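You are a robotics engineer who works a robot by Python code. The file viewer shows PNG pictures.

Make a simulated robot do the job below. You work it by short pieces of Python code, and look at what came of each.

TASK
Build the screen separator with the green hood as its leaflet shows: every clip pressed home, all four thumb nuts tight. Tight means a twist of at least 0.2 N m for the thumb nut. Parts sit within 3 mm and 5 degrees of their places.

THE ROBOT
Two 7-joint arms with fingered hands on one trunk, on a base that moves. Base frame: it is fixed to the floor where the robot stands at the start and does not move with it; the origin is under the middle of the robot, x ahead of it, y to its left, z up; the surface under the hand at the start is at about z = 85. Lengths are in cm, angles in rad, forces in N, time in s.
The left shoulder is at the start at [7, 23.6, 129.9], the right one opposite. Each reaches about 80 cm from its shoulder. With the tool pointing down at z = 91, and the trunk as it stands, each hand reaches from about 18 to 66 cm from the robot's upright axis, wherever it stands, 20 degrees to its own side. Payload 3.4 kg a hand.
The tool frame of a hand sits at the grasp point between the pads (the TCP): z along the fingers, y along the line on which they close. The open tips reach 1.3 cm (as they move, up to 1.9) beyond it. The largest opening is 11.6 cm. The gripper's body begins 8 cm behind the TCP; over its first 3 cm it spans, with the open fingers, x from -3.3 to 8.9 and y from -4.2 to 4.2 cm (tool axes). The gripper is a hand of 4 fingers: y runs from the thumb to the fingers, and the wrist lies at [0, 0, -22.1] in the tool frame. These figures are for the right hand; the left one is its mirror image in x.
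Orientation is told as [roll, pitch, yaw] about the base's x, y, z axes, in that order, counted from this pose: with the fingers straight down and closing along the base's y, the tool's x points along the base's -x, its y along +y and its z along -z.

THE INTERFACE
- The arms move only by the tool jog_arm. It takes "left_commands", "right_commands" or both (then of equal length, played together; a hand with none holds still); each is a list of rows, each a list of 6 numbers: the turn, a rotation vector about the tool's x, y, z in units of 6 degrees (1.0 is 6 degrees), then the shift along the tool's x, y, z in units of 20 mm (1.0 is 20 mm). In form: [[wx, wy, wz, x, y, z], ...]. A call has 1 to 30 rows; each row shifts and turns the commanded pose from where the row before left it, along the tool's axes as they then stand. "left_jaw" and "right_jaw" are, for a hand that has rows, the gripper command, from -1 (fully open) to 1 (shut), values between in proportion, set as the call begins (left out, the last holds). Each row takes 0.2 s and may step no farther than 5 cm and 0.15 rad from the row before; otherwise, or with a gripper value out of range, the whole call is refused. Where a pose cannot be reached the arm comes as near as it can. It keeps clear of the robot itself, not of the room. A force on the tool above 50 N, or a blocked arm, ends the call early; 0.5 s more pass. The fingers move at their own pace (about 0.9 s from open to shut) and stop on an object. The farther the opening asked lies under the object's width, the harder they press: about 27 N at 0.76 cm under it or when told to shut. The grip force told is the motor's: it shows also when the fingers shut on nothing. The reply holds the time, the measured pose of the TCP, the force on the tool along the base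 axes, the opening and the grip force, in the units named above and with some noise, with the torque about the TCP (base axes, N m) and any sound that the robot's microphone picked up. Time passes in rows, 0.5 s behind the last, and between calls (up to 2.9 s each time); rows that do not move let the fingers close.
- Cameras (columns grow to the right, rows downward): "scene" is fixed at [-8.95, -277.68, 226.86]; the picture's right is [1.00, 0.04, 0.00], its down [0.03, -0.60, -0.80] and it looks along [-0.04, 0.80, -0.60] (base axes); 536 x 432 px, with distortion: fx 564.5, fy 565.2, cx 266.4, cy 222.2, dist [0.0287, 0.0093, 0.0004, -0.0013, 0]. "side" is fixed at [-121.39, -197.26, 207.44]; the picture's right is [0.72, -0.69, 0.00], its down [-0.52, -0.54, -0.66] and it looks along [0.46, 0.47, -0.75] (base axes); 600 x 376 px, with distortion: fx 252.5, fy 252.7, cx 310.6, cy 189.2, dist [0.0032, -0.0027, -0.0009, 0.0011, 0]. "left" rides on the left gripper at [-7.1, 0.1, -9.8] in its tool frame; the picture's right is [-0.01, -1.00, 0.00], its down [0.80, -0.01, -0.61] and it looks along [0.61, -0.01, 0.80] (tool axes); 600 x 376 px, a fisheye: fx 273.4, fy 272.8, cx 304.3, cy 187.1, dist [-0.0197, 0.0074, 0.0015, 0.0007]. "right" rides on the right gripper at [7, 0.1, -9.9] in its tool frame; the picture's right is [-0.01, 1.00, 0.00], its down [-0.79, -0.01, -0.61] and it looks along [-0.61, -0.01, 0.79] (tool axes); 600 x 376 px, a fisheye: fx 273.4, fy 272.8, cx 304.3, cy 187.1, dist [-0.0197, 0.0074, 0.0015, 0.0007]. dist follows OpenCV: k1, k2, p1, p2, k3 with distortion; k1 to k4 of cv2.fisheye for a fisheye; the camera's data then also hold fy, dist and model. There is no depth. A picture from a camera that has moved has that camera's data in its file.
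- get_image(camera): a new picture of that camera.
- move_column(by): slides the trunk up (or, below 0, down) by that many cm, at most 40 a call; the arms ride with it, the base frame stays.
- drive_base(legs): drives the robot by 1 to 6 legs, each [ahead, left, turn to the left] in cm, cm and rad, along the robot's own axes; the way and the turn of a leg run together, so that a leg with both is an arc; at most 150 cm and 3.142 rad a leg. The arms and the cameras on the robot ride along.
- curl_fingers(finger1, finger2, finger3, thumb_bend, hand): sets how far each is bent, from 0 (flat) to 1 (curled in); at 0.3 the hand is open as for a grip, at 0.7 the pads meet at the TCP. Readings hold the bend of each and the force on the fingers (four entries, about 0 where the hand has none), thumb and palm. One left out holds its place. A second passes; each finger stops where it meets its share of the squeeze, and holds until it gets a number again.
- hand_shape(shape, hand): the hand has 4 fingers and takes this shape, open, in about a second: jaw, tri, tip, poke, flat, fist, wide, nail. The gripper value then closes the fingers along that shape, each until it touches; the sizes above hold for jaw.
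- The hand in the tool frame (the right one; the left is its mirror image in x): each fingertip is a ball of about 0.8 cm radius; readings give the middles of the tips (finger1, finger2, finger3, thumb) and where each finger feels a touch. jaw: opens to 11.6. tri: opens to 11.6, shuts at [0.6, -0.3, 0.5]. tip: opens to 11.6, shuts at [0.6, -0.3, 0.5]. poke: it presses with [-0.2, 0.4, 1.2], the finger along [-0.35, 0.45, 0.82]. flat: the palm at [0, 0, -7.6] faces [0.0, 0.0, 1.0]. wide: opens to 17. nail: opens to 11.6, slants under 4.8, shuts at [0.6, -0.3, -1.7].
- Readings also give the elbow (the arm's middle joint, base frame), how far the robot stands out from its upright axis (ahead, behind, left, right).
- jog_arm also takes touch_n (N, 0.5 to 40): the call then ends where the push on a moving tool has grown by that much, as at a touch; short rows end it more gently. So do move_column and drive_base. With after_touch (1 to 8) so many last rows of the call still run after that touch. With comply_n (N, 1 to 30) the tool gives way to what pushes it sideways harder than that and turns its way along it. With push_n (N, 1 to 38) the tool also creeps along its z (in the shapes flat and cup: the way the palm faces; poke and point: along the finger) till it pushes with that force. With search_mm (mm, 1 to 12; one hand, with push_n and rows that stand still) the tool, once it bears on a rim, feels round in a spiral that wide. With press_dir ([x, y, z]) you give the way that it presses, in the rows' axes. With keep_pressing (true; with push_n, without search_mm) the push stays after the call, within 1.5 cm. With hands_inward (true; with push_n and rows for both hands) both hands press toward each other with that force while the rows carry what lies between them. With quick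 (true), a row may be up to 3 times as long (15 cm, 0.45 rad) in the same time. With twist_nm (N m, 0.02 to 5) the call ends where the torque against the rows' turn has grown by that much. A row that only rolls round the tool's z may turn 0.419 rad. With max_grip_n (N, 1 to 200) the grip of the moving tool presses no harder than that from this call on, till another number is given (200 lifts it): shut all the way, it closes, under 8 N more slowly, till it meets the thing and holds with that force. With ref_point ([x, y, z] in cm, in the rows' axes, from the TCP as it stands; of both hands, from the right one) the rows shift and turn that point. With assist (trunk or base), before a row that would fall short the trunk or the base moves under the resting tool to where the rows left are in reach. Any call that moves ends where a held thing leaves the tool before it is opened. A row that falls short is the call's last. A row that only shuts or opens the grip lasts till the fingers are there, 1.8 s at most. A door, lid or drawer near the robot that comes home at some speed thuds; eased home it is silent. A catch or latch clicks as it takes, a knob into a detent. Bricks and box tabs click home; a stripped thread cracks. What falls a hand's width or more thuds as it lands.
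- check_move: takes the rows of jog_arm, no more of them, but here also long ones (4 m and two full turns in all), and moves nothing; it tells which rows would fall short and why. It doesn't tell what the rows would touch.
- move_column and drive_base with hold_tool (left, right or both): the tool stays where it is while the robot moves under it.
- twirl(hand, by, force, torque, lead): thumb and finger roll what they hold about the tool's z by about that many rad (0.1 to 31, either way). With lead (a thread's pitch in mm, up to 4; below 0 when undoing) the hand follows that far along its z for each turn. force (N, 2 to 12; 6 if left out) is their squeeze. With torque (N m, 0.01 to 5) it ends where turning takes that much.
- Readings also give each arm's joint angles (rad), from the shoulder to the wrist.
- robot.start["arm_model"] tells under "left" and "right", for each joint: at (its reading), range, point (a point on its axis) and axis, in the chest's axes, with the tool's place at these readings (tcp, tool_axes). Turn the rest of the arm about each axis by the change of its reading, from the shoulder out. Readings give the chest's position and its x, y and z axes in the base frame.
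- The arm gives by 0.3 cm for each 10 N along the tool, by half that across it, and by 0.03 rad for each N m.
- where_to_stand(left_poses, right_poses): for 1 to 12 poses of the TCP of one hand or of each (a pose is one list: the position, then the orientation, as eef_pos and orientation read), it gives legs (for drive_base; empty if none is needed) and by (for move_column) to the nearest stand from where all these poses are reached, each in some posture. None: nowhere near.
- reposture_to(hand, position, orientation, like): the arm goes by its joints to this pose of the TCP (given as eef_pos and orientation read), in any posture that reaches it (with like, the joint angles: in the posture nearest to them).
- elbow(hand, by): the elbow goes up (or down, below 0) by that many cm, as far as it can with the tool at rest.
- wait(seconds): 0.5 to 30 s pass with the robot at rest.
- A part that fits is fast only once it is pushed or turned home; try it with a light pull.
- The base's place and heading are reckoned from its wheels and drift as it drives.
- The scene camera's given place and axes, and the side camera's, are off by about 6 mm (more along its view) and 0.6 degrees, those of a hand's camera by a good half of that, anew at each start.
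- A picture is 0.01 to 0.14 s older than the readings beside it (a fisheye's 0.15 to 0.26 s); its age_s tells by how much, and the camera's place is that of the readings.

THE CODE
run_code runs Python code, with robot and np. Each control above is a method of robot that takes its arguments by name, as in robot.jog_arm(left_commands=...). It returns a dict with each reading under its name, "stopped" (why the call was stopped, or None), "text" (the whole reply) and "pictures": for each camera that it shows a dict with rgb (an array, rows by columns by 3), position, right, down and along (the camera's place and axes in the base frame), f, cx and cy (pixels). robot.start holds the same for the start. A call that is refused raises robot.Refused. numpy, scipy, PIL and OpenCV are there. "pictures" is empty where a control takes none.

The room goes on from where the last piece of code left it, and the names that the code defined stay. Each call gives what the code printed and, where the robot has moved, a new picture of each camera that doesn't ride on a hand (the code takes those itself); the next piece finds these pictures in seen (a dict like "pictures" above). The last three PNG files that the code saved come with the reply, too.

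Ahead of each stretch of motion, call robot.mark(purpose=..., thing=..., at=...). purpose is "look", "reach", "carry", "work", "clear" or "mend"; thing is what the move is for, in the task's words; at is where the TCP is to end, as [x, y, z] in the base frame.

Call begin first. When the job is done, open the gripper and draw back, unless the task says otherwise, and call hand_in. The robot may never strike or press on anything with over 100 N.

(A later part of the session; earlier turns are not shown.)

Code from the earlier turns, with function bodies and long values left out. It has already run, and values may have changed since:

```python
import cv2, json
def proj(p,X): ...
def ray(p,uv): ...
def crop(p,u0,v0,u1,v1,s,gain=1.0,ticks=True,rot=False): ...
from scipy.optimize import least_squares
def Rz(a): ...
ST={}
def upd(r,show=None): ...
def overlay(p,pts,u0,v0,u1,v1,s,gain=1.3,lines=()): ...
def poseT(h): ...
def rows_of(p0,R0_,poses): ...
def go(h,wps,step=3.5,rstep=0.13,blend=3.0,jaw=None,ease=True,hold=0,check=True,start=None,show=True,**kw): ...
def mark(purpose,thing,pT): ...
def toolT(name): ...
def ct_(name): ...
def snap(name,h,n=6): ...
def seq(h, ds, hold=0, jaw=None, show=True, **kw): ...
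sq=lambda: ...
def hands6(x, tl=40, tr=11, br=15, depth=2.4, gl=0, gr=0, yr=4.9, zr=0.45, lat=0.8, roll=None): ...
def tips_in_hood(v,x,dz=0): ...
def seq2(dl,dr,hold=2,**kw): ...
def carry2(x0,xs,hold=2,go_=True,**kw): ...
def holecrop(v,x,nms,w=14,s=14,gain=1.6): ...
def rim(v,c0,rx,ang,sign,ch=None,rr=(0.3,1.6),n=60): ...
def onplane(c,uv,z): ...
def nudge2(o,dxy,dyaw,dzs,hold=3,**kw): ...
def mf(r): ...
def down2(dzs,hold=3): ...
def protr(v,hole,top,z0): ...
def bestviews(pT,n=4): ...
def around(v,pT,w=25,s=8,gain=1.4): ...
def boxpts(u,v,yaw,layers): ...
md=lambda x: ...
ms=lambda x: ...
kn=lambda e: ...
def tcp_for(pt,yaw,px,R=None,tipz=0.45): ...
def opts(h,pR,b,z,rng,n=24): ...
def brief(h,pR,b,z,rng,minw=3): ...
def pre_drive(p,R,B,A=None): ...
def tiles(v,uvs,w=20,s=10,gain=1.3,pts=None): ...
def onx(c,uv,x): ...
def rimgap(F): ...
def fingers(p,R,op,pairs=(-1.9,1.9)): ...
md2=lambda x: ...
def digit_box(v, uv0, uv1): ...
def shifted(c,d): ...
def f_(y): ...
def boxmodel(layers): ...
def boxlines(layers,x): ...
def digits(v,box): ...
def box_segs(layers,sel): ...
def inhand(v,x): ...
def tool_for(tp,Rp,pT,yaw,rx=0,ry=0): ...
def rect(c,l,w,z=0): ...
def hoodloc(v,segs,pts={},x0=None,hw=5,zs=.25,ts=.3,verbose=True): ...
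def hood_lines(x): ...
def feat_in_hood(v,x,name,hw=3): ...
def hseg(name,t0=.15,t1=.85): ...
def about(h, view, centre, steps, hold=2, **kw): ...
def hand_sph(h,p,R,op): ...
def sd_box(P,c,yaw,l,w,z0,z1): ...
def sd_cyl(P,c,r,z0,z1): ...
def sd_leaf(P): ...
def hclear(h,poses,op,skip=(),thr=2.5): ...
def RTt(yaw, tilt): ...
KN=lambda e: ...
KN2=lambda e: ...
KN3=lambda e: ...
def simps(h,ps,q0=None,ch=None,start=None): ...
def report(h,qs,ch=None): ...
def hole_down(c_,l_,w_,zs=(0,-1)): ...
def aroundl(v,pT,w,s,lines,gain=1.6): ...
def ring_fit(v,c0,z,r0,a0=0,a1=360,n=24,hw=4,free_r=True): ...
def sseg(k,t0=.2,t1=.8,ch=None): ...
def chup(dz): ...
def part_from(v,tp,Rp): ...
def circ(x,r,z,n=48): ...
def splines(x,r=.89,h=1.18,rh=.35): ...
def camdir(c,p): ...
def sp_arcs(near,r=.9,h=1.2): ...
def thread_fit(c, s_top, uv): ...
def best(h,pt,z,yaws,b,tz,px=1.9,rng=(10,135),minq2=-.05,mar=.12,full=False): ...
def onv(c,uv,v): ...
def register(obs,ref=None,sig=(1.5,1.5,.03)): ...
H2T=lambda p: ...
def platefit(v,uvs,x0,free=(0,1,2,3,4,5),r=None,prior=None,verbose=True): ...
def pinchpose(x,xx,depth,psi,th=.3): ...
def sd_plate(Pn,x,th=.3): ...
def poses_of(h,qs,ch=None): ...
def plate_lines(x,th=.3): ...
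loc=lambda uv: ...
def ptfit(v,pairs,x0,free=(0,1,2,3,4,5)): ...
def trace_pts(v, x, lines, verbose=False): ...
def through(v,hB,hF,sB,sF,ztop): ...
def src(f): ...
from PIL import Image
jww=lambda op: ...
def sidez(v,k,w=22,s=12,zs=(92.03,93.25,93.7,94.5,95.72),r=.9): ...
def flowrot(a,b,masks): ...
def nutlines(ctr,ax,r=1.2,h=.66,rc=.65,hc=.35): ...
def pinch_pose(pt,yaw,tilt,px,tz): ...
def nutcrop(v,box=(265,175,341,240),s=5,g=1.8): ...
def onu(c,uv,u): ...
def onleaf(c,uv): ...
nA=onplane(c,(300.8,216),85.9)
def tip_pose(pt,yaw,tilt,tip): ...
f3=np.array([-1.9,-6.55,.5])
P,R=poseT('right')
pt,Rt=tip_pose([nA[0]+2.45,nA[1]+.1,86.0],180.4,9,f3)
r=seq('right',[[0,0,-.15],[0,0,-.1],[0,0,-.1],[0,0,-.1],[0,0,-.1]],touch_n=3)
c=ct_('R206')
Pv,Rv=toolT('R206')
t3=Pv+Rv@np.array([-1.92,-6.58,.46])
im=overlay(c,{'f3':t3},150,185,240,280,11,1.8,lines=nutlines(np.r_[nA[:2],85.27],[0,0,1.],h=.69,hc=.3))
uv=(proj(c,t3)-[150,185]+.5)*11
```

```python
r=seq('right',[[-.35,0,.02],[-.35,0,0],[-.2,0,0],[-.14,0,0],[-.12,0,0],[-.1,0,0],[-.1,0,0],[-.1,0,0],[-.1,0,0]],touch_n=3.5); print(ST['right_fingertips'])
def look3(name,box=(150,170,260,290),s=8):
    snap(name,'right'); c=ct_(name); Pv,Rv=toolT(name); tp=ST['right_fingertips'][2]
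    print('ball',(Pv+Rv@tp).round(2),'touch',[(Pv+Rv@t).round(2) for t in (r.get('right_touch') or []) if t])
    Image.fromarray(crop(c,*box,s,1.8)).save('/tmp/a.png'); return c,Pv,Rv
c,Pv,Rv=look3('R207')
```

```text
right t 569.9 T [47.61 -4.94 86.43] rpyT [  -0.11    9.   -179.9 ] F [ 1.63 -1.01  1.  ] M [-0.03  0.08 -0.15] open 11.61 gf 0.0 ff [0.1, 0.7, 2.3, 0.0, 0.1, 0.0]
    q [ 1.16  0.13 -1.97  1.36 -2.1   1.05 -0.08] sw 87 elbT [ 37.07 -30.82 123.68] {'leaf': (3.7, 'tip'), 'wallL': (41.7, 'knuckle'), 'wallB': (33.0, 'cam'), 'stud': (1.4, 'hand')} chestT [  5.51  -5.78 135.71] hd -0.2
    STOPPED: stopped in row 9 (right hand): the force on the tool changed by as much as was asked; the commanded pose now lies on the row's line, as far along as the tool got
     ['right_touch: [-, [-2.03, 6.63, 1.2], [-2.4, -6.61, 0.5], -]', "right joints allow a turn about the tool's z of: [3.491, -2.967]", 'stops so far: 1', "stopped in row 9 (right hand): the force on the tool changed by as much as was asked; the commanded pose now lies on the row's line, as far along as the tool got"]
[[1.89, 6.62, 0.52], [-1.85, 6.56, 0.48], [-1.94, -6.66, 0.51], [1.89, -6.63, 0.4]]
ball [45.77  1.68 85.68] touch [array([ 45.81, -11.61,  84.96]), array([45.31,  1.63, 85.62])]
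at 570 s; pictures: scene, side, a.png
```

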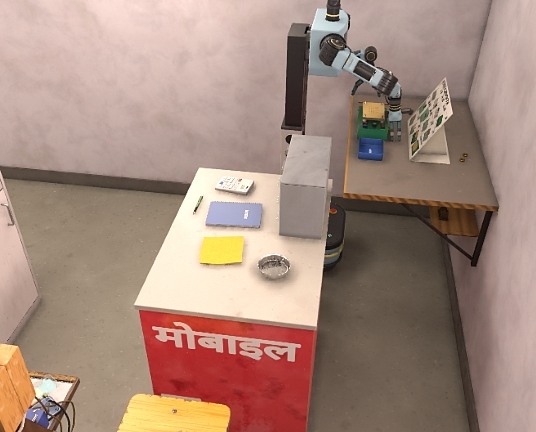

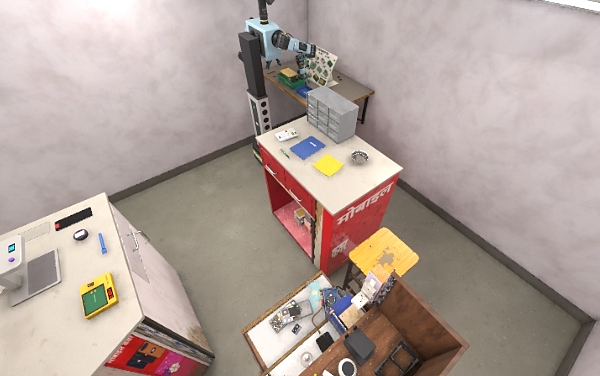

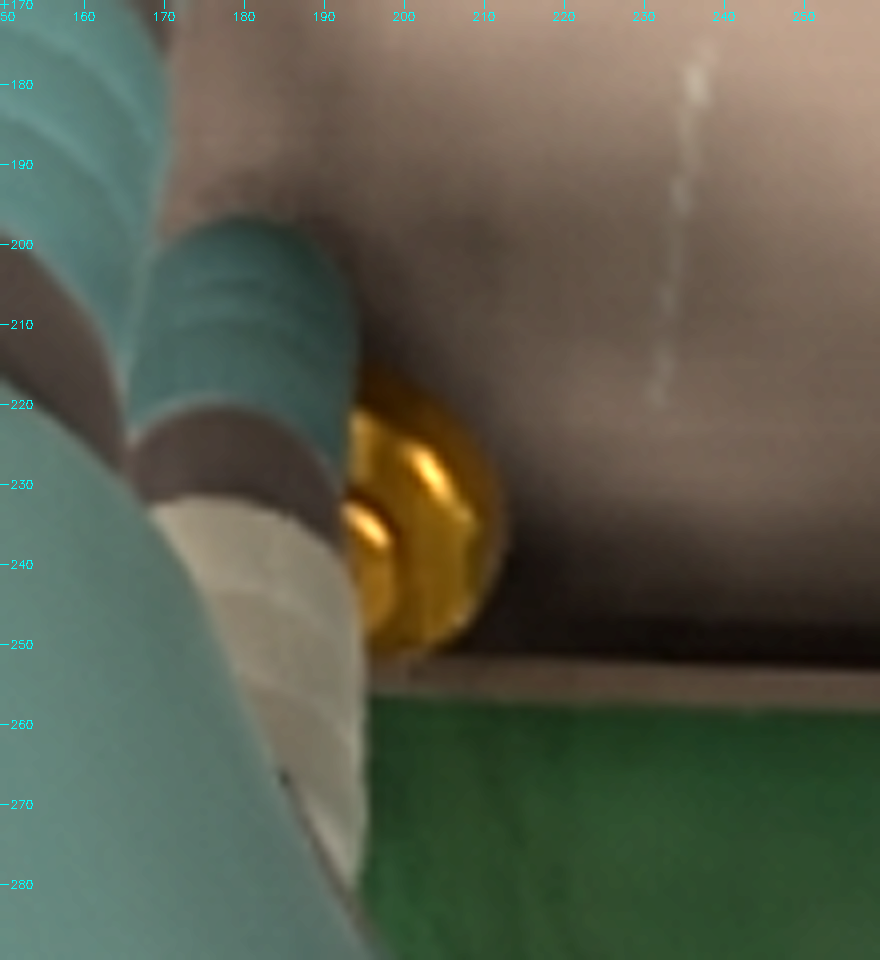

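```python
def ball_at(th,D,r=.66,a0=7):
    g=np.radians(th+D-a0); t_=np.radians(th)
    if g<0: b=np.array([2.38+r*np.cos(g),.69-r*np.sin(g)])
    elif g<.69/r: b=np.array([2.38+r,.69-r*g])
    else: g-=.69/r; b=np.array([2.38+r*np.cos(g),-r*np.sin(g)])
    Rm=np.array([[np.cos(t_),-np.sin(t_)],[np.sin(t_),np.cos(t_)]])
    if th<=66: return np.array([max(.69*np.sin(min(t_,1.0)),.99*np.sin(t_)-.54*np.cos(t_)),0])+Rm@b
    if th<=90: return np.array([0,.9])+Rm@(b-[.54,.99])
    return np.array([0,2.2])+Rm@(b-[1.84,.99])
Dof=lambda th:23*min(th,90)/90
for th in (0,15,30,45,60,66,75,90,95,100,110,119): print(th,ball_at(th,Dof(th)).round(2))
P,R=poseT('right'); B0=P+R@f3; b0=ball_at(0,0)
ths=[0,0,2,5,8.5,12,16,20,24,28,32,36,40,44,48,52,56,60,60,60]
ps=[tip_pose(B0+[ball_at(t,Dof(t))[0]-b0[0]-.03,0,ball_at(t,Dof(t))[1]-b0[1]],180.2,9-Dof(t),f3) for t in ths]
r=upd(robot.jog_arm(right_commands=rows_of(P,R,ps),push_n=3,press_dir=[-1,0,0]),'right')
c,Pv,Rv=look3('R208')
```

```text
0 [3.04 0.77]
15 [2.97 1.32]
30 [2.81 1.81]
45 [2.55 2.23]
60 [2.19 2.58]
66 [2.08 2.68]
75 [1.88 2.91]
90 [1.47 3.2 ]
95 [1.41 3.28]
100 [1.36 3.36]
110 [1.22 3.5 ]
119 [1.08 3.61]
right t 574.1 T [46.97 -4.91 87.84] rpyT [   0.29   -5.96 -179.67] F [1.08 1.04 0.8 ] M [ 0.07 -0.01 -0.12] open 11.57 gf 0.1 ff [0.1, 0.0, 1.7, 0.0, 0.0, 0.1]
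    q [ 1.15  0.09 -1.85  1.17 -1.77  1.17 -0.41] sw 90 elbT [ 37.06 -29.57 123.78] {'leaf': (1.6, 'cam'), 'wallL': (41.6, 'knuckle'), 'wallB': (30.5, 'cam'), 'stud': (3.7, 'hand')} chestT [  5.56  -5.77 135.71] hd -0.2
     ['left_mean force: [0.25, 0.14, -0.09]', 'right_mean force: [1.41, -0.4, 0.53]', 'right_touch: [-, -, [-2.18, -6.61, 0.96], -]', "right joints allow a turn about the tool's z of: [3.491, -2.443]", 'stops so far: 1']
ball [44.96  1.73 87.56] touch [array([44.59,  1.7 , 87.09])]
at 574 s; pictures: scene, side, a.png
```

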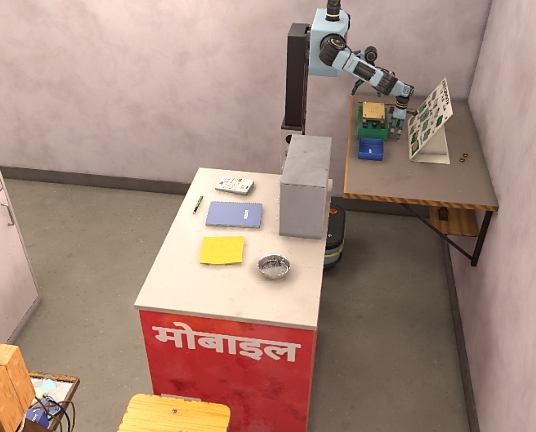

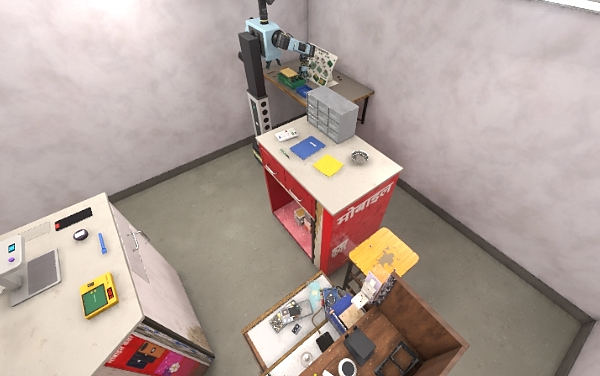

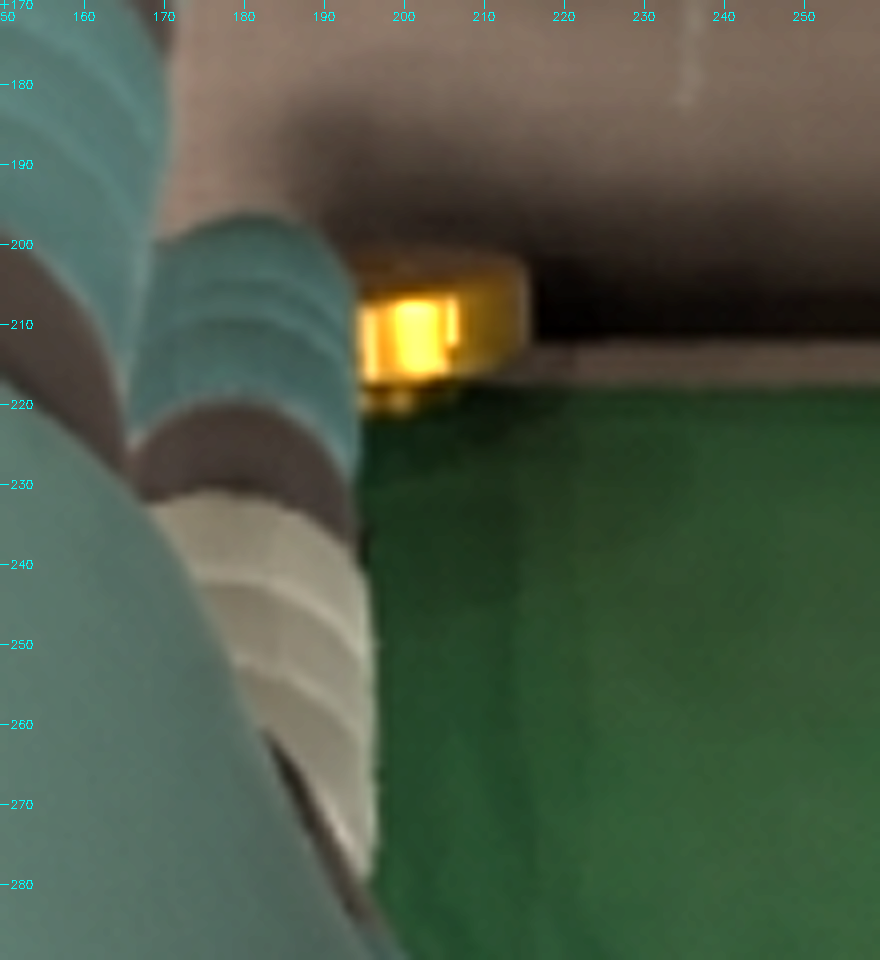

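```python
P,R=poseT('right'); B0=P+R@f3; b0=ball_at(60,Dof(60))
ths=[61,63,66,69,72,75,78,81,84,87,90,93,96,99,102,102,102]
ps=[tip_pose(B0+[ball_at(t,Dof(t))[0]-b0[0]-.04,0,ball_at(t,Dof(t))[1]-b0[1]],180.2,9-Dof(t)-.4*(t>60),f3) for t in ths]
r=upd(robot.jog_arm(right_commands=rows_of(P,R,ps),push_n=3,press_dir=[-1,0,-.1]),'right')
c,Pv,Rv=look3('R209',(150,150,260,270))
```

```text
right t 577.8 T [46.06 -4.84 88.21] rpyT [  -0.63  -14.61 -179.9 ] F [0.71 0.79 2.4 ] M [ 0.14  0.04 -0.09] open 11.57 gf 0.0 ff [0.1, 0.1, 2.8, 0.0, 0.1, 0.0]
    q [ 1.12  0.05 -1.79  1.03 -1.62  1.26 -0.56] sw 92 elbT [ 36.64 -28.34 122.92] {'leaf': (0.5, 'cam'), 'wallL': (41.6, 'knuckle'), 'wallB': (29.9, 'cam'), 'stud': (3.7, 'tip')} chestT [  5.54  -5.78 135.71] hd -0.2
     ['left_mean force: [0.12, 0.11, -0.01]', 'right_mean force: [1.25, -0.11, 2.26]', 'right_touch: [-, -, [-2.01, -6.65, 1.11], -]', "right joints allow a turn about the tool's z of: [3.491, -2.443]", 'stops so far: 1']
ball [44.19  1.75 88.33] touch [array([43.88,  1.77, 87.73])]
at 578 s; pictures: scene, side, a.png
```

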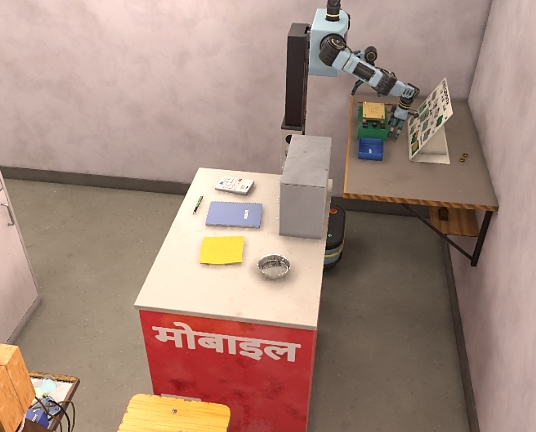

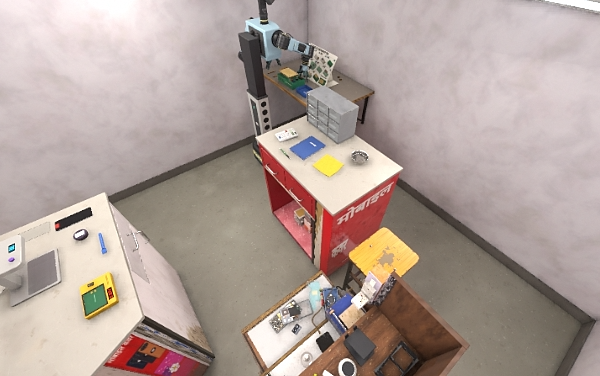

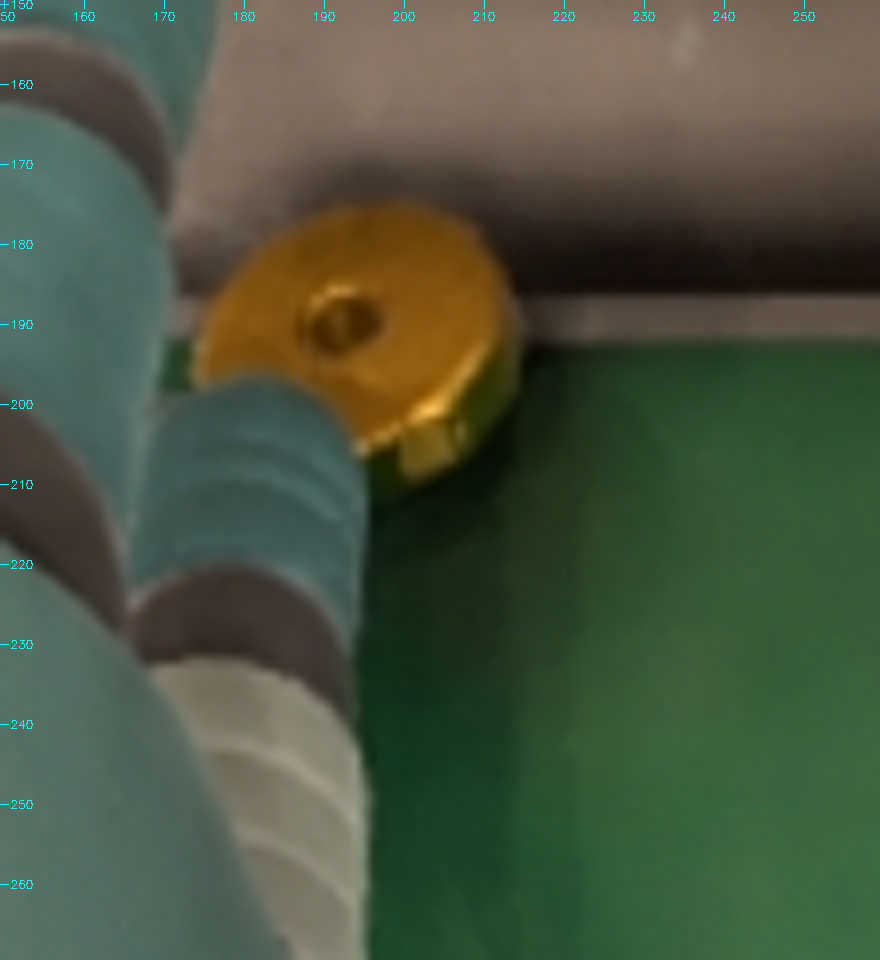

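```python
def nut_fit(c,edge_uv,hole_uv,x0):
    # x: centre of the flat face (u,v,z), lean theta about v, yaw
    def frame(x):
        t=np.radians(x[3]); ax=Rz(np.radians(x[4]))@np.array([-np.sin(t),0,np.cos(t)]); return ax
    def res(x):
        ax=frame(x); o=[]
        for uv in edge_uv:
            d=ray(c,uv); p=c['position']+d*((x[:3]-c['position'])@ax)/(d@ax); o.append((np.linalg.norm(p-x[:3])-1.19)*15)
        return np.r_[o,proj(c,x[:3])-hole_uv,x[4]*.3,(x[1]-x0[1])*5]
    s=least_squares(res,x0); return s.x,frame(s.x),s.fun
E=[(173.7,196),(175.5,189),(182,181),(190,176.3),(200,175),(207.5,178),(212.3,185),(212,192),(204.5,201),(194.5,206)]
x,ax,f=nut_fit(c,E,(192.3,190),np.array([43.8,1.72,86.5,88,0]))
print(x.round(2),f.round(1),'wall',onplane(c,(240,192.3),85.83))
ctr=x[:3]+ax*.345
print('collar lower edge',(x[:3]+ax*.99-.65*np.array([np.cos(np.radians(x[3])),0,np.sin(np.radians(x[3]))])).round(2))
Image.fromarray(overlay(c,{},160,160,230,225,14,1.8,lines=nutlines(ctr,ax,h=.69,hc=.3))).save('/tmp/a.png')
```

```text
[43.77  1.54 86.57 88.39 -1.28] [ 0.6 -0.  -0.3  0.1  0.2 -0.   0.3  0.8  0.1 -0.1  0.5  0.2 -0.4 -0.9] wall [42.61 -1.02 85.83]
collar lower edge [42.77  1.56 85.95]
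at 578 s; pictures: a.png
```

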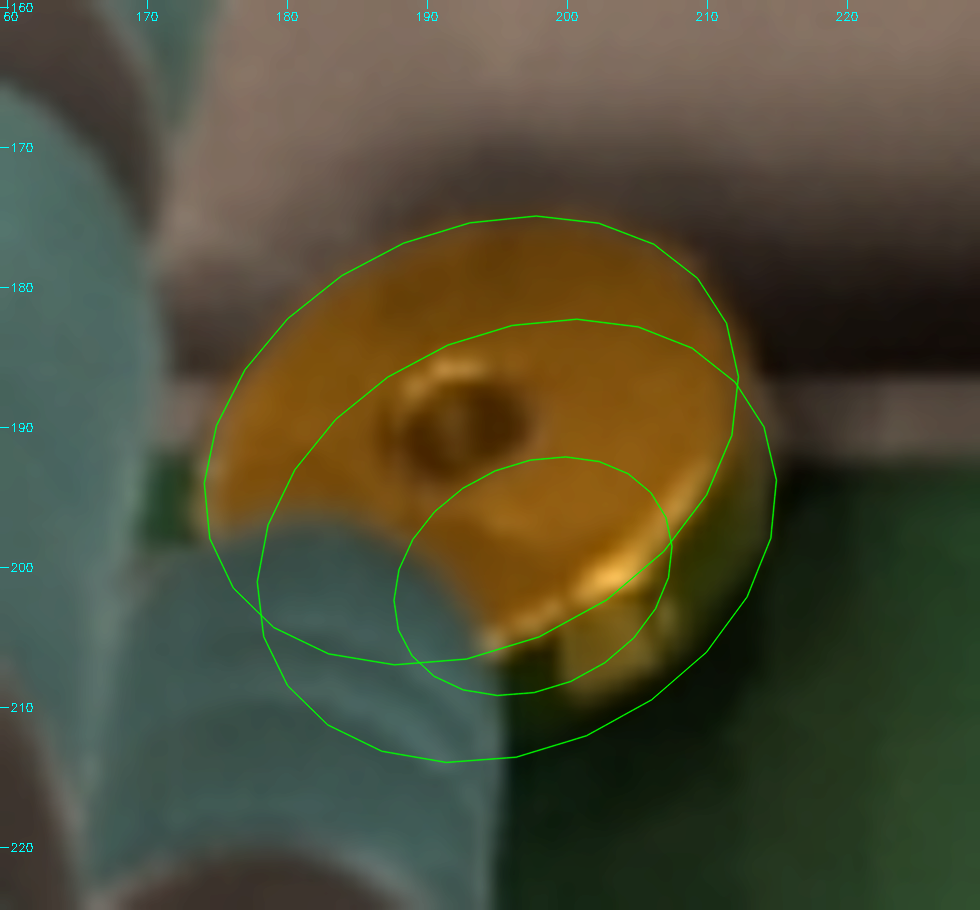

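```python
P,R=poseT('right'); B0=P+R@f3
prof=[(0,-.01,-16),(0,-.02,-17.5),(0,-.02,-19),(.02,0,-20),(.04,.04,-20),(.06,.08,-20),(.08,.12,-20),(.1,.15,-20),(.1,.15,-20),(.1,.15,-20),(.1,.15,-20)]
ps=[tip_pose(B0+[-a,0,b],180.1,t,f3) for a,b,t in prof]
r=upd(robot.jog_arm(right_commands=rows_of(P,R,ps),push_n=3,press_dir=(R.T@[-1,0,0]).round(3).tolist()),'right')
c,Pv,Rv=look3('R210',(160,150,230,225),13)
```

```text
right t 580.6 T [45.72 -4.88 88.26] rpyT [   0.23  -20.28 -179.73] F [-0.3  -0.04  0.8 ] M [ 0.06 -0.02 -0.06] open 11.57 gf 0.0 ff [0.0, 0.0, 1.0, 0.0, 0.0, 0.0]
    q [ 1.09 -0.02 -1.77  0.87 -1.55  1.35 -0.67] sw 94 elbT [ 36.24 -26.37 122.72] {'leaf': (-0.4, 'cam'), 'wallL': (41.4, 'knuckle'), 'wallB': (29.5, 'cam'), 'stud': (3.3, 'tip')} chestT [  5.53  -5.76 135.71] hd -0.2
     ['left_mean force: [0.04, 0.02, 0.12]', 'right_mean force: [0.67, 0.03, 1.37]', 'right_touch: [-, -, [-1.59, -6.49, 1.17], -]', "right joints allow a turn about the tool's z of: [3.665, -2.269]", 'stops so far: 1']
ball [43.74  1.64 88.48] touch [array([43.78,  1.57, 87.73])]
at 581 s; pictures: scene, side, a.png
```

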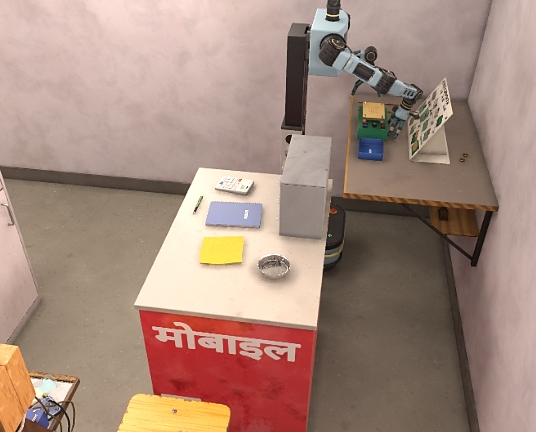

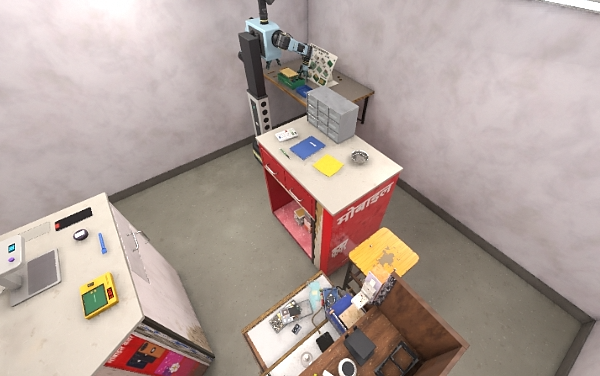

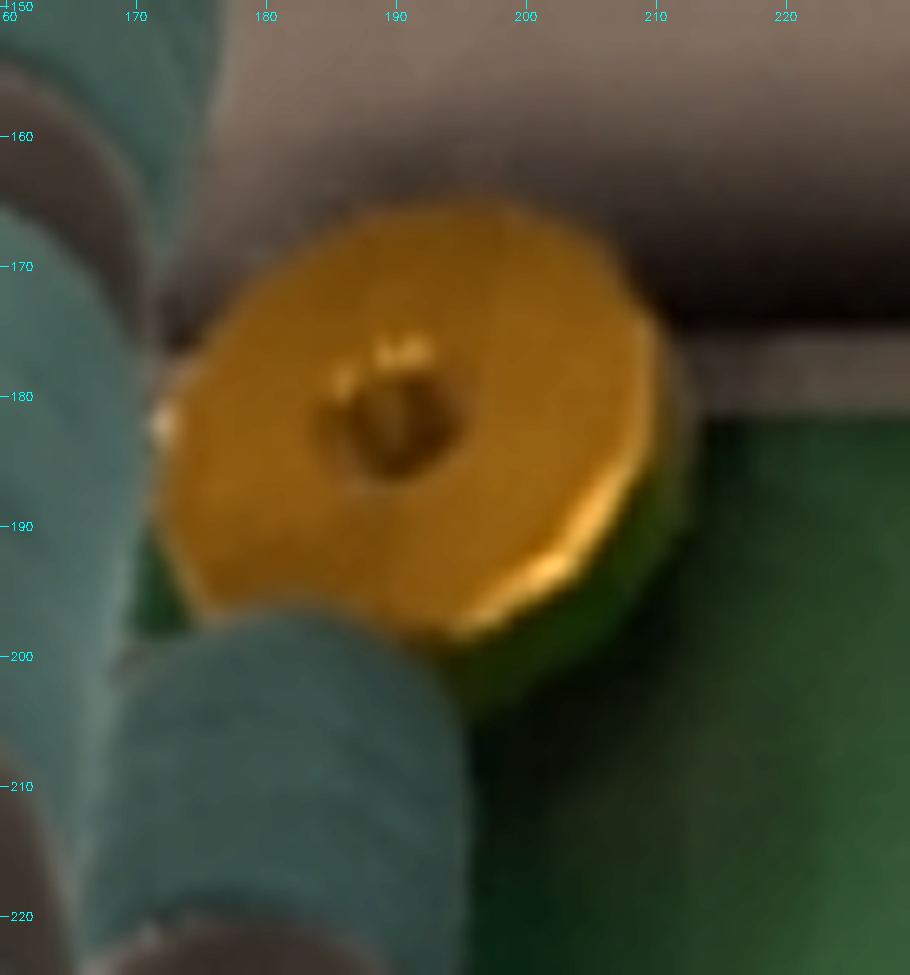

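```python
r=seq('right',[[-.08,0,-.05],[-.09,0,-.04],[-.08,0,-.04],[0,0,-.15],[0,0,-.2],[0,0,-.2]],hold=2)
c,Pv,Rv=look3('R211',(150,150,240,235),11)
```

```text
right t 582.3 T [45.58 -4.86 87.63] rpyT [   0.4   -19.82 -179.61] F [ 0.71 -0.02  0.6 ] M [ 0.01  0.01 -0.03] open 11.55 gf 0.1 ff [0.0, 0.0, 0.0, 0.0, 0.0, 0.1]
    q [ 1.08 -0.03 -1.77  0.87 -1.56  1.33 -0.67] sw 94 elbT [ 35.7  -26.04 122.33] {'leaf': (-0.5, 'cam'), 'wallL': (41.5, 'knuckle'), 'wallB': (29.8, 'cam'), 'stud': (3.1, 'tip')} chestT [  5.54  -5.76 135.71] hd -0.2
     ['left_mean force: [-0.21, 0.04, -0.54]', 'right_mean force: [0.79, -0.28, 0.55]', "right joints allow a turn about the tool's z of: [3.665, -2.269]", 'stops so far: 1']
ball [43.52  1.75 87.83] touch []
at 582 s; pictures: scene, side, a.png
```

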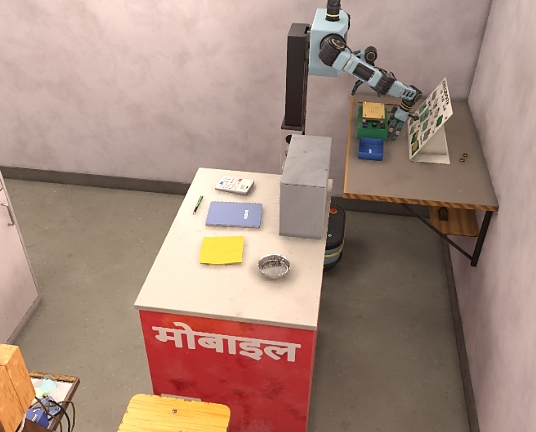

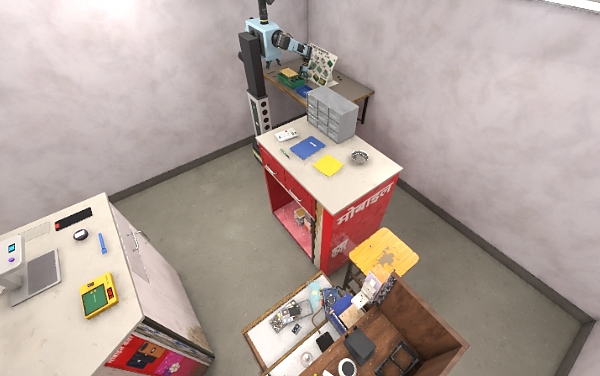

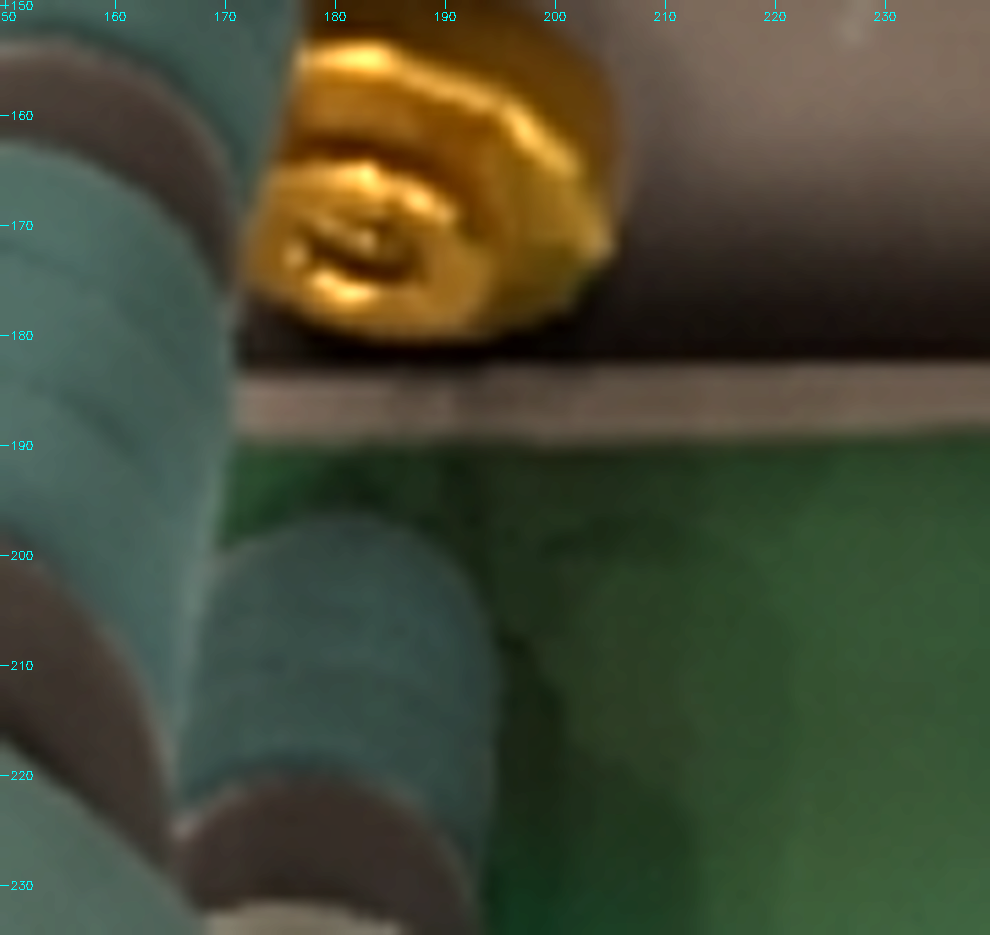

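```python
P,R=poseT('right')
pt,Rt=pinch_pose([44.8,1.7,86.9],180.4,2,-1.9,1.42); print(pt)
mark('mend','thumb nut',pt-[0,0,1.1])
p1,R1=tip_pose([44.9,2.6,88.2],180.3,-10,f3)
go('right',[(p1,R1),(pt,Rt)],step=2.5,rstep=.11,blend=1,hold=1)
snap('R212','right')
c=ct_('R212'); Pv,Rv=toolT('R212'); print(Pv,ST['right_fingertips'])
Image.fromarray(around('R212',[44.6,1.7,85.6],35,13,1.8)).save('/tmp/b.png')
```

```text
[46.65  1.71 88.39]
right t 583.8 T [46.5   1.75 88.38] rpyT [   0.23    1.95 -179.73] F [-0.26 -0.33  0.5 ] M [ 0.01  0.01 -0.02] open 11.55 gf 0.0 ff [0.1, 0.0, 0.0, 0.0, 0.0, 0.1]
    q [ 1.15 -0.1  -1.9   1.1  -1.88  1.14 -0.23] sw 90 elbT [ 36.27 -24.24 123.69] {'leaf': (4.3, 'cam'), 'wallL': (34.9, 'knuckle'), 'wallB': (32.6, 'cam'), 'stud': (3.4, 'knuckle')} chestT [  5.51  -5.74 135.71] hd -0.2
     ["right joints allow a turn about the tool's z of: [3.491, -2.793]", 'stops so far: 1']
[46.48  1.78 88.37] [[1.89, 6.62, 0.52], [-1.86, 6.65, 0.4], [-1.94, -6.62, 0.46], [1.89, -6.63, 0.4]]
at 584 s; pictures: scene, side, b.png
```

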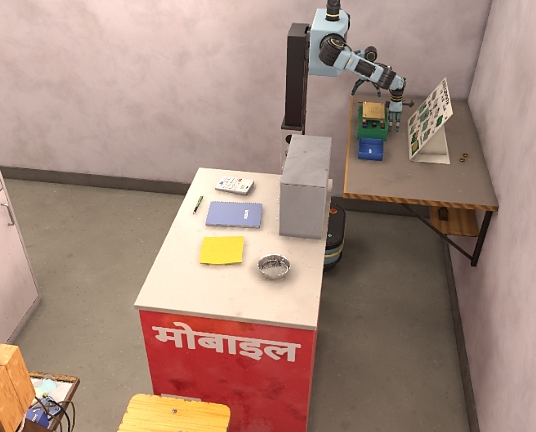

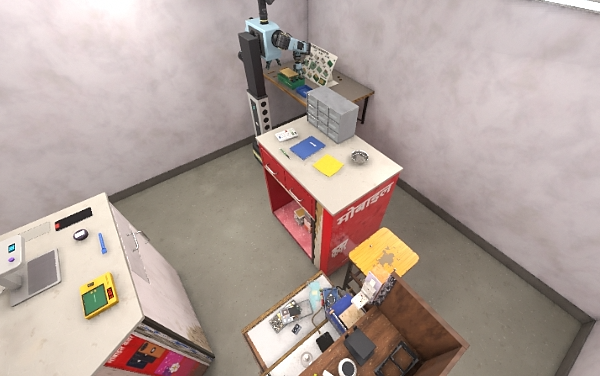

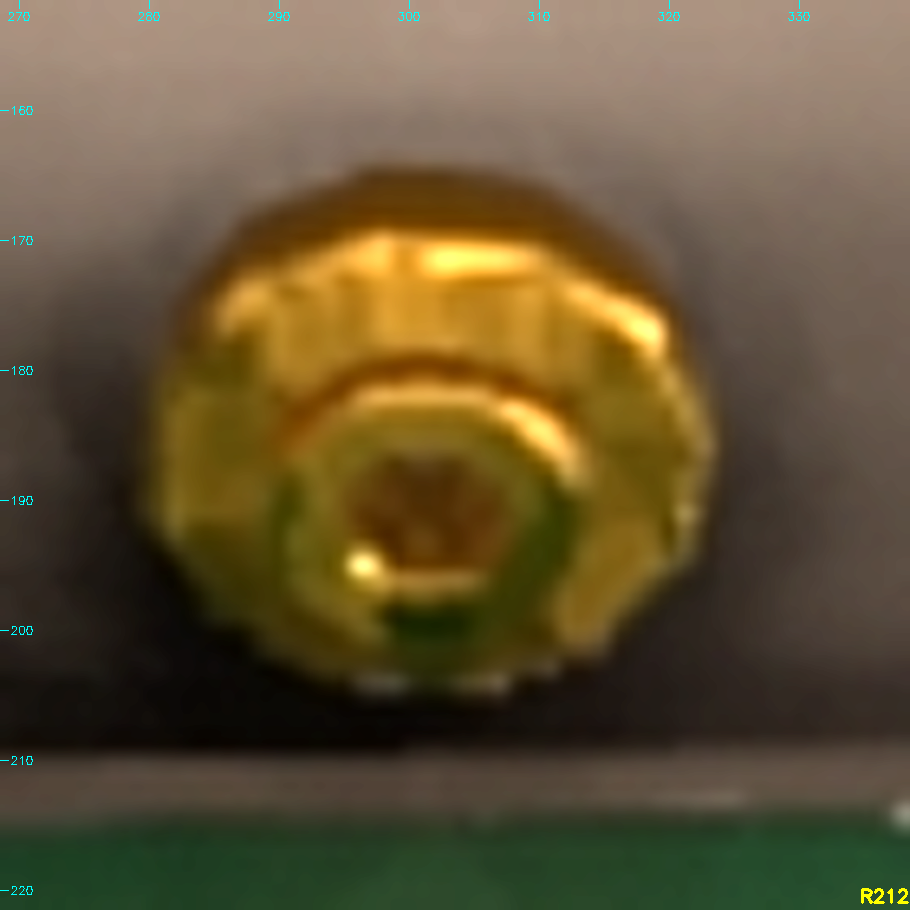

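```python
nA=onplane(c,(301.5,191.2),85.9); print(nA)
P,R=poseT('right')
pt,Rt=pinch_pose([nA[0],nA[1]-.05,85.70],180.3-2,2,-1.9,1.38); print(pt)
go('right',[(pt+P-Pv,Rt)],step=.6,hold=1,max_grip_n=6)
snap('R213','right'); c=ct_('R213'); Pv,Rv=toolT('R213'); print(Pv,Pv+Rv@[-1.9,0,1.38])
Image.fromarray(overlay(c,{'m':Pv+Rv@[-1.9,0,1.18]},265,165,340,235,12,1.8)).save('/tmp/a.png')
```

```text
[44.51  1.86 85.9 ]
[46.36  1.75 87.15]
right t 585.2 T [46.47  1.62 87.13] rpyT [ -0.17   1.89 178.61] F [0.92 0.71 0.3 ] M [ 0.01 -0.01 -0.03] open 11.55 gf 0.0 ff [0.0, 0.1, 0.1, 0.1, 0.0, 0.1]
    q [ 1.12 -0.11 -1.91  1.07 -1.89  1.11 -0.21] sw 91 elbT [ 35.86 -23.68 122.91] {'leaf': (3.7, 'cam'), 'wallL': (35.0, 'knuckle'), 'wallB': (32.7, 'cam'), 'stud': (3.2, 'knuckle')} chestT [  5.51  -5.75 135.71] hd -0.2
     ["right joints allow a turn about the tool's z of: [3.316, -2.793]", 'stops so far: 1']
[46.48  1.68 87.11] [44.63  1.73 85.66]
at 585 s; pictures: scene, side, a.png
```

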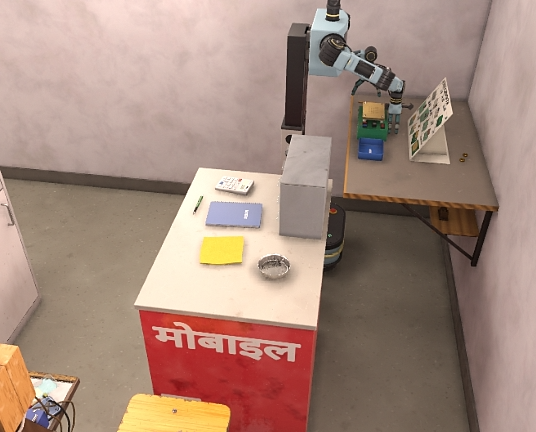

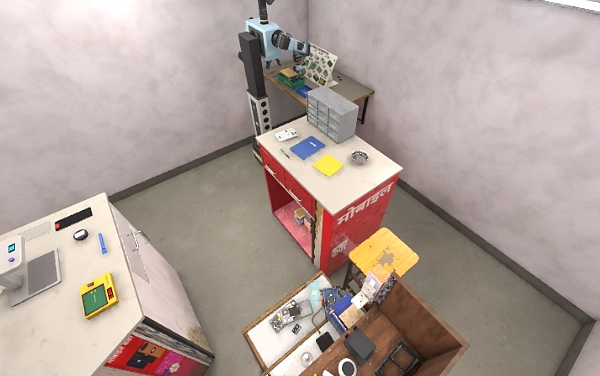

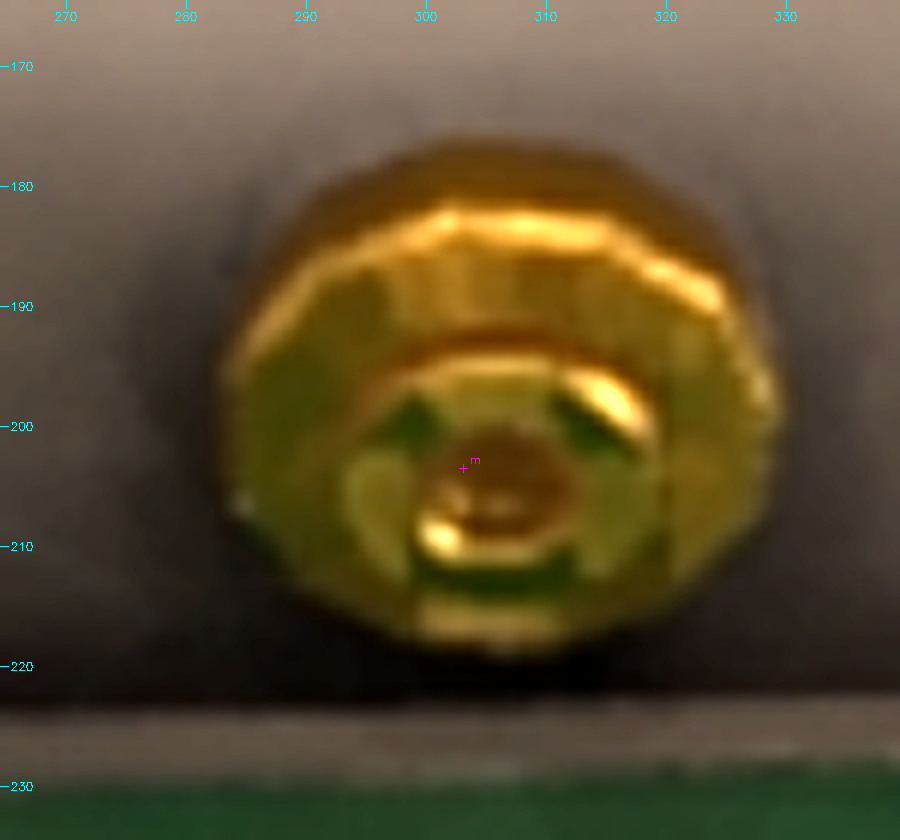

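```python
pn_=onplane(c,(306,205.3),85.9); pm=Pv+Rv@[-1.9,-.04,1.38]; d=pn_-pm; d[2]=0; print(d)
r=about('right','R213',pm,[(d,[0,0,-5.])],hold=1) if False else None
# which way turns the flats square to the fingers: the near flat's normal in the picture
a,b=onplane(c,(301.5,182.3),85.55),onplane(c,(315.5,184),85.55); e=b-a; fy=np.degrees(np.arctan2(e[1],e[0])); print('flat dir',fy,'tool y',np.degrees(np.arctan2(Rv[1,1],Rv[0,1])))
```

```text
[-0.1  -0.18  0.  ]
flat dir -100.18533858709124 tool y -91.42926265762458
at 585 s; pictures: none, as the robot has not moved
```

```python
r=about('right','R213',pm,[(d*.5,[0,0,-2.5]),(d*.5,[0,0,-2.5])],hold=0)
r=upd(robot.hand_shape(shape='flat',hand='right'),'right'); print(ST['right_fingertips'])
snap('R214','right'); c=ct_('R214'); Pv,Rv=toolT('R214'); print(Pv,[(Pv+Rv@t).round(2) for t in ST['right_fingertips']],[(Pv+Rv@t).round(2) for t in (r.get('right_touch') or []) if t])
Image.fromarray(crop(c,230,150,380,270,7,1.8)).save('/tmp/a.png')
```

```text
right t 586.0 T [46.21  1.32 87.05] rpyT [ -0.06   1.78 173.51] F [0.46 0.36 0.2 ] M [0.01 0.03 0.  ] open 11.55 gf 0.0 ff [0.0, 0.9, 0.1, 0.0, 0.1, 0.0]
    q [ 1.12 -0.1  -1.91  1.08 -1.9   1.12 -0.12] sw 91 elbT [ 36.1  -24.29 123.04] {'leaf': (3.8, 'cam'), 'wallL': (35.1, 'knuckle'), 'wallB': (32.8, 'cam'), 'stud': (2.6, 'knuckle')} chestT [  5.54  -5.74 135.71] hd -0.2
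     ['right_touch: [-, [-2.75, 5.42, -4.59], -, -]', "right joints allow a turn about the tool's z of: [3.491, -2.793]", 'stops so far: 1']
right t 586.9 T [46.32  1.33 87.24] rpyT [ -0.06   1.83 173.63] F [-0.65  1.23  4.5 ] M [0.01 0.08 0.  ] open 0.02 gf 0.0 ff [0.0, 4.7, 4.4, 0.0, 0.1, 0.1]
    q [ 1.12 -0.1  -1.91  1.09 -1.9   1.12 -0.12] sw 91 elbT [ 36.28 -24.59 123.31] {'leaf': (3.8, 'cam'), 'wallL': (35.2, 'knuckle'), 'wallB': (32.7, 'cam'), 'stud': (2.7, 'knuckle')} chestT [  5.55  -5.76 135.7 ] hd -0.2
     ['right_touch: [-, [-2.03, 1.71, 1.8], [-2.0, -1.74, 1.76], -]', 'stops so far: 1']
[[1.88, 2.96, 1.49], [-1.96, 1.83, 1.4], [-1.83, -1.8, 1.41], [1.95, 1.97, 0.36]]
[46.29  1.34 87.31] [array([47.87, -1.81, 85.87]), array([44.18, -0.26, 85.84]), array([44.72,  3.33, 85.84]), array([48.02, -0.84, 87.  ])] [array([44.14, -0.13, 85.44]), array([44.56,  3.29, 85.49])]
at 587 s; pictures: scene, side, a.png
```

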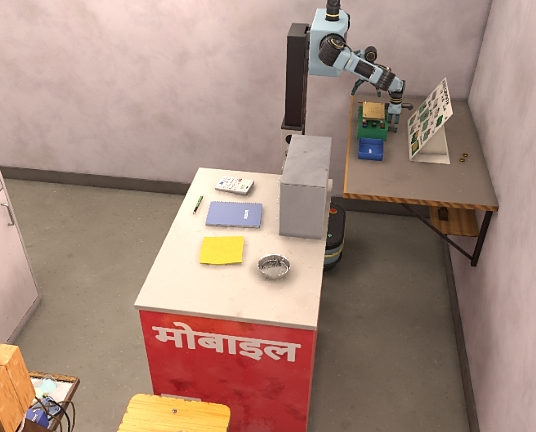

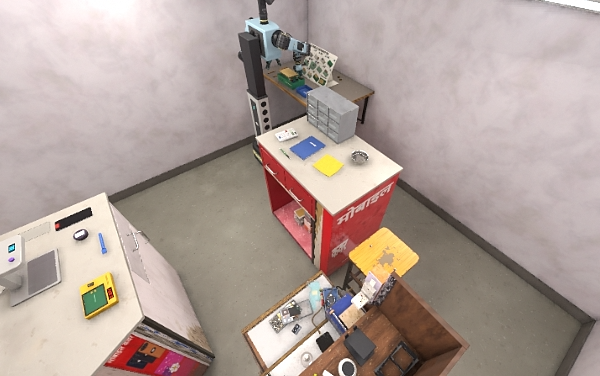

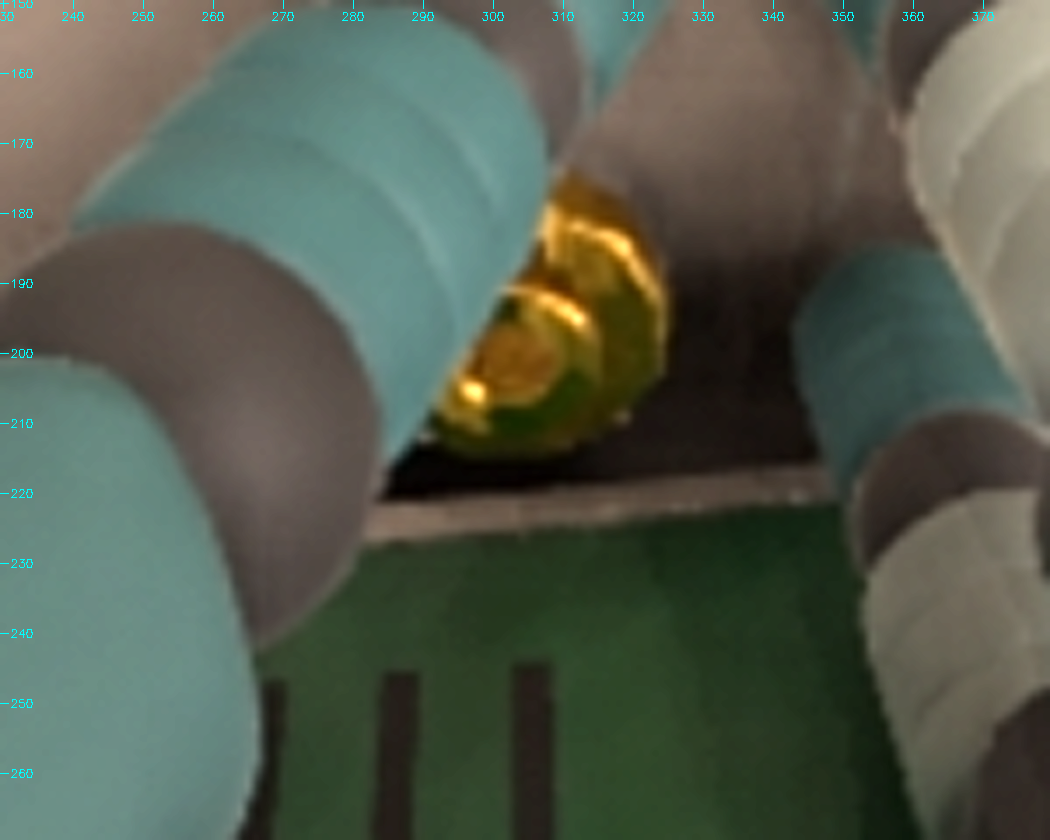

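```python
r=upd(robot.jog_arm(right_commands=[[0]*6]*2),'right'); print(ST['right_fingertips'])
r=seq('right',[[0,0,.15],[.1,0,.25],[.15,0,.25]],hold=3); print(ST['right_fingertips'])
snap('R215','right'); c=ct_('R215'); Pv,Rv=toolT('R215'); print(Pv,[(Pv+Rv@t).round(2) for t in ST['right_fingertips']],[(Pv+Rv@t).round(2) for t in (r.get('right_touch') or []) if t])
Image.fromarray(crop(c,230,150,380,270,7,1.8)).save('/tmp/a.png')
```

```text
right t 587.9 T [46.43  1.28 87.28] rpyT [  0.06   1.66 173.63] F [-0.29 -0.94  5.7 ] M [0.01 0.09 0.03] open 0.02 gf 0.1 ff [0.0, 8.7, 8.6, 0.0, 0.0, 0.0]
    q [ 1.12 -0.1  -1.91  1.09 -1.9   1.12 -0.12] sw 91 elbT [ 36.28 -24.59 123.31] {'leaf': (3.8, 'cam'), 'wallL': (35.3, 'knuckle'), 'wallB': (32.8, 'cam'), 'stud': (2.6, 'knuckle')} chestT [  5.55  -5.8  135.7 ] hd -0.2
     ['left_mean force: [-0.01, -0.03, 0.12]', 'right_mean force: [-0.18, -0.03, 4.8]', 'right_touch: [-, [-1.83, 1.15, 1.58], [-1.86, -1.4, 1.6], -]', "right joints allow a turn about the tool's z of: [3.491, -2.793]", 'stops so far: 1']
[[1.91, 3.12, 1.53], [-1.88, 1.66, 1.46], [-1.83, -1.8, 1.41], [1.85, 1.97, 0.2]]
right t 589.7 T [46.53  1.26 87.99] rpyT [  0.     1.72 173.4 ] F [-0.16 -0.32  4.2 ] M [-0.01  0.06 -0.03] open 0.02 gf 0.1 ff [0.0, 2.8, 1.1, 0.0, 0.1, 0.1]
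    q [ 1.14 -0.09 -1.9   1.1  -1.89  1.14 -0.12] sw 91 elbT [ 36.56 -24.58 123.11] {'leaf': (3.9, 'cam'), 'wallL': (35.2, 'knuckle'), 'wallB': (32.4, 'cam'), 'stud': (3.0, 'knuckle')} chestT [  5.56  -5.78 135.69] hd -0.2
     ['left_mean force: [-0.08, 0.03, 0.32]', 'right_mean force: [-0.17, -0.38, 4.71]', 'right_touch: [-, [-1.9, 0.73, 1.91], [-1.85, -0.65, 1.89], -]', "right joints allow a turn about the tool's z of: [3.491, -2.793]", 'stops so far: 1']
[[1.91, 3.12, 1.53], [-1.92, 0.84, 1.29], [-1.88, -0.88, 1.27], [1.85, 1.97, 0.2]]
[46.56  1.2  87.99] [array([48.15, -2.13, 86.52]), array([44.6 ,  0.57, 86.64]), array([44.83,  2.28, 86.66]), array([48.18, -0.97, 87.85])] [array([44.65,  0.68, 86.02]), array([44.85,  2.04, 86.04])]
at 590 s; pictures: scene, side, a.png
```

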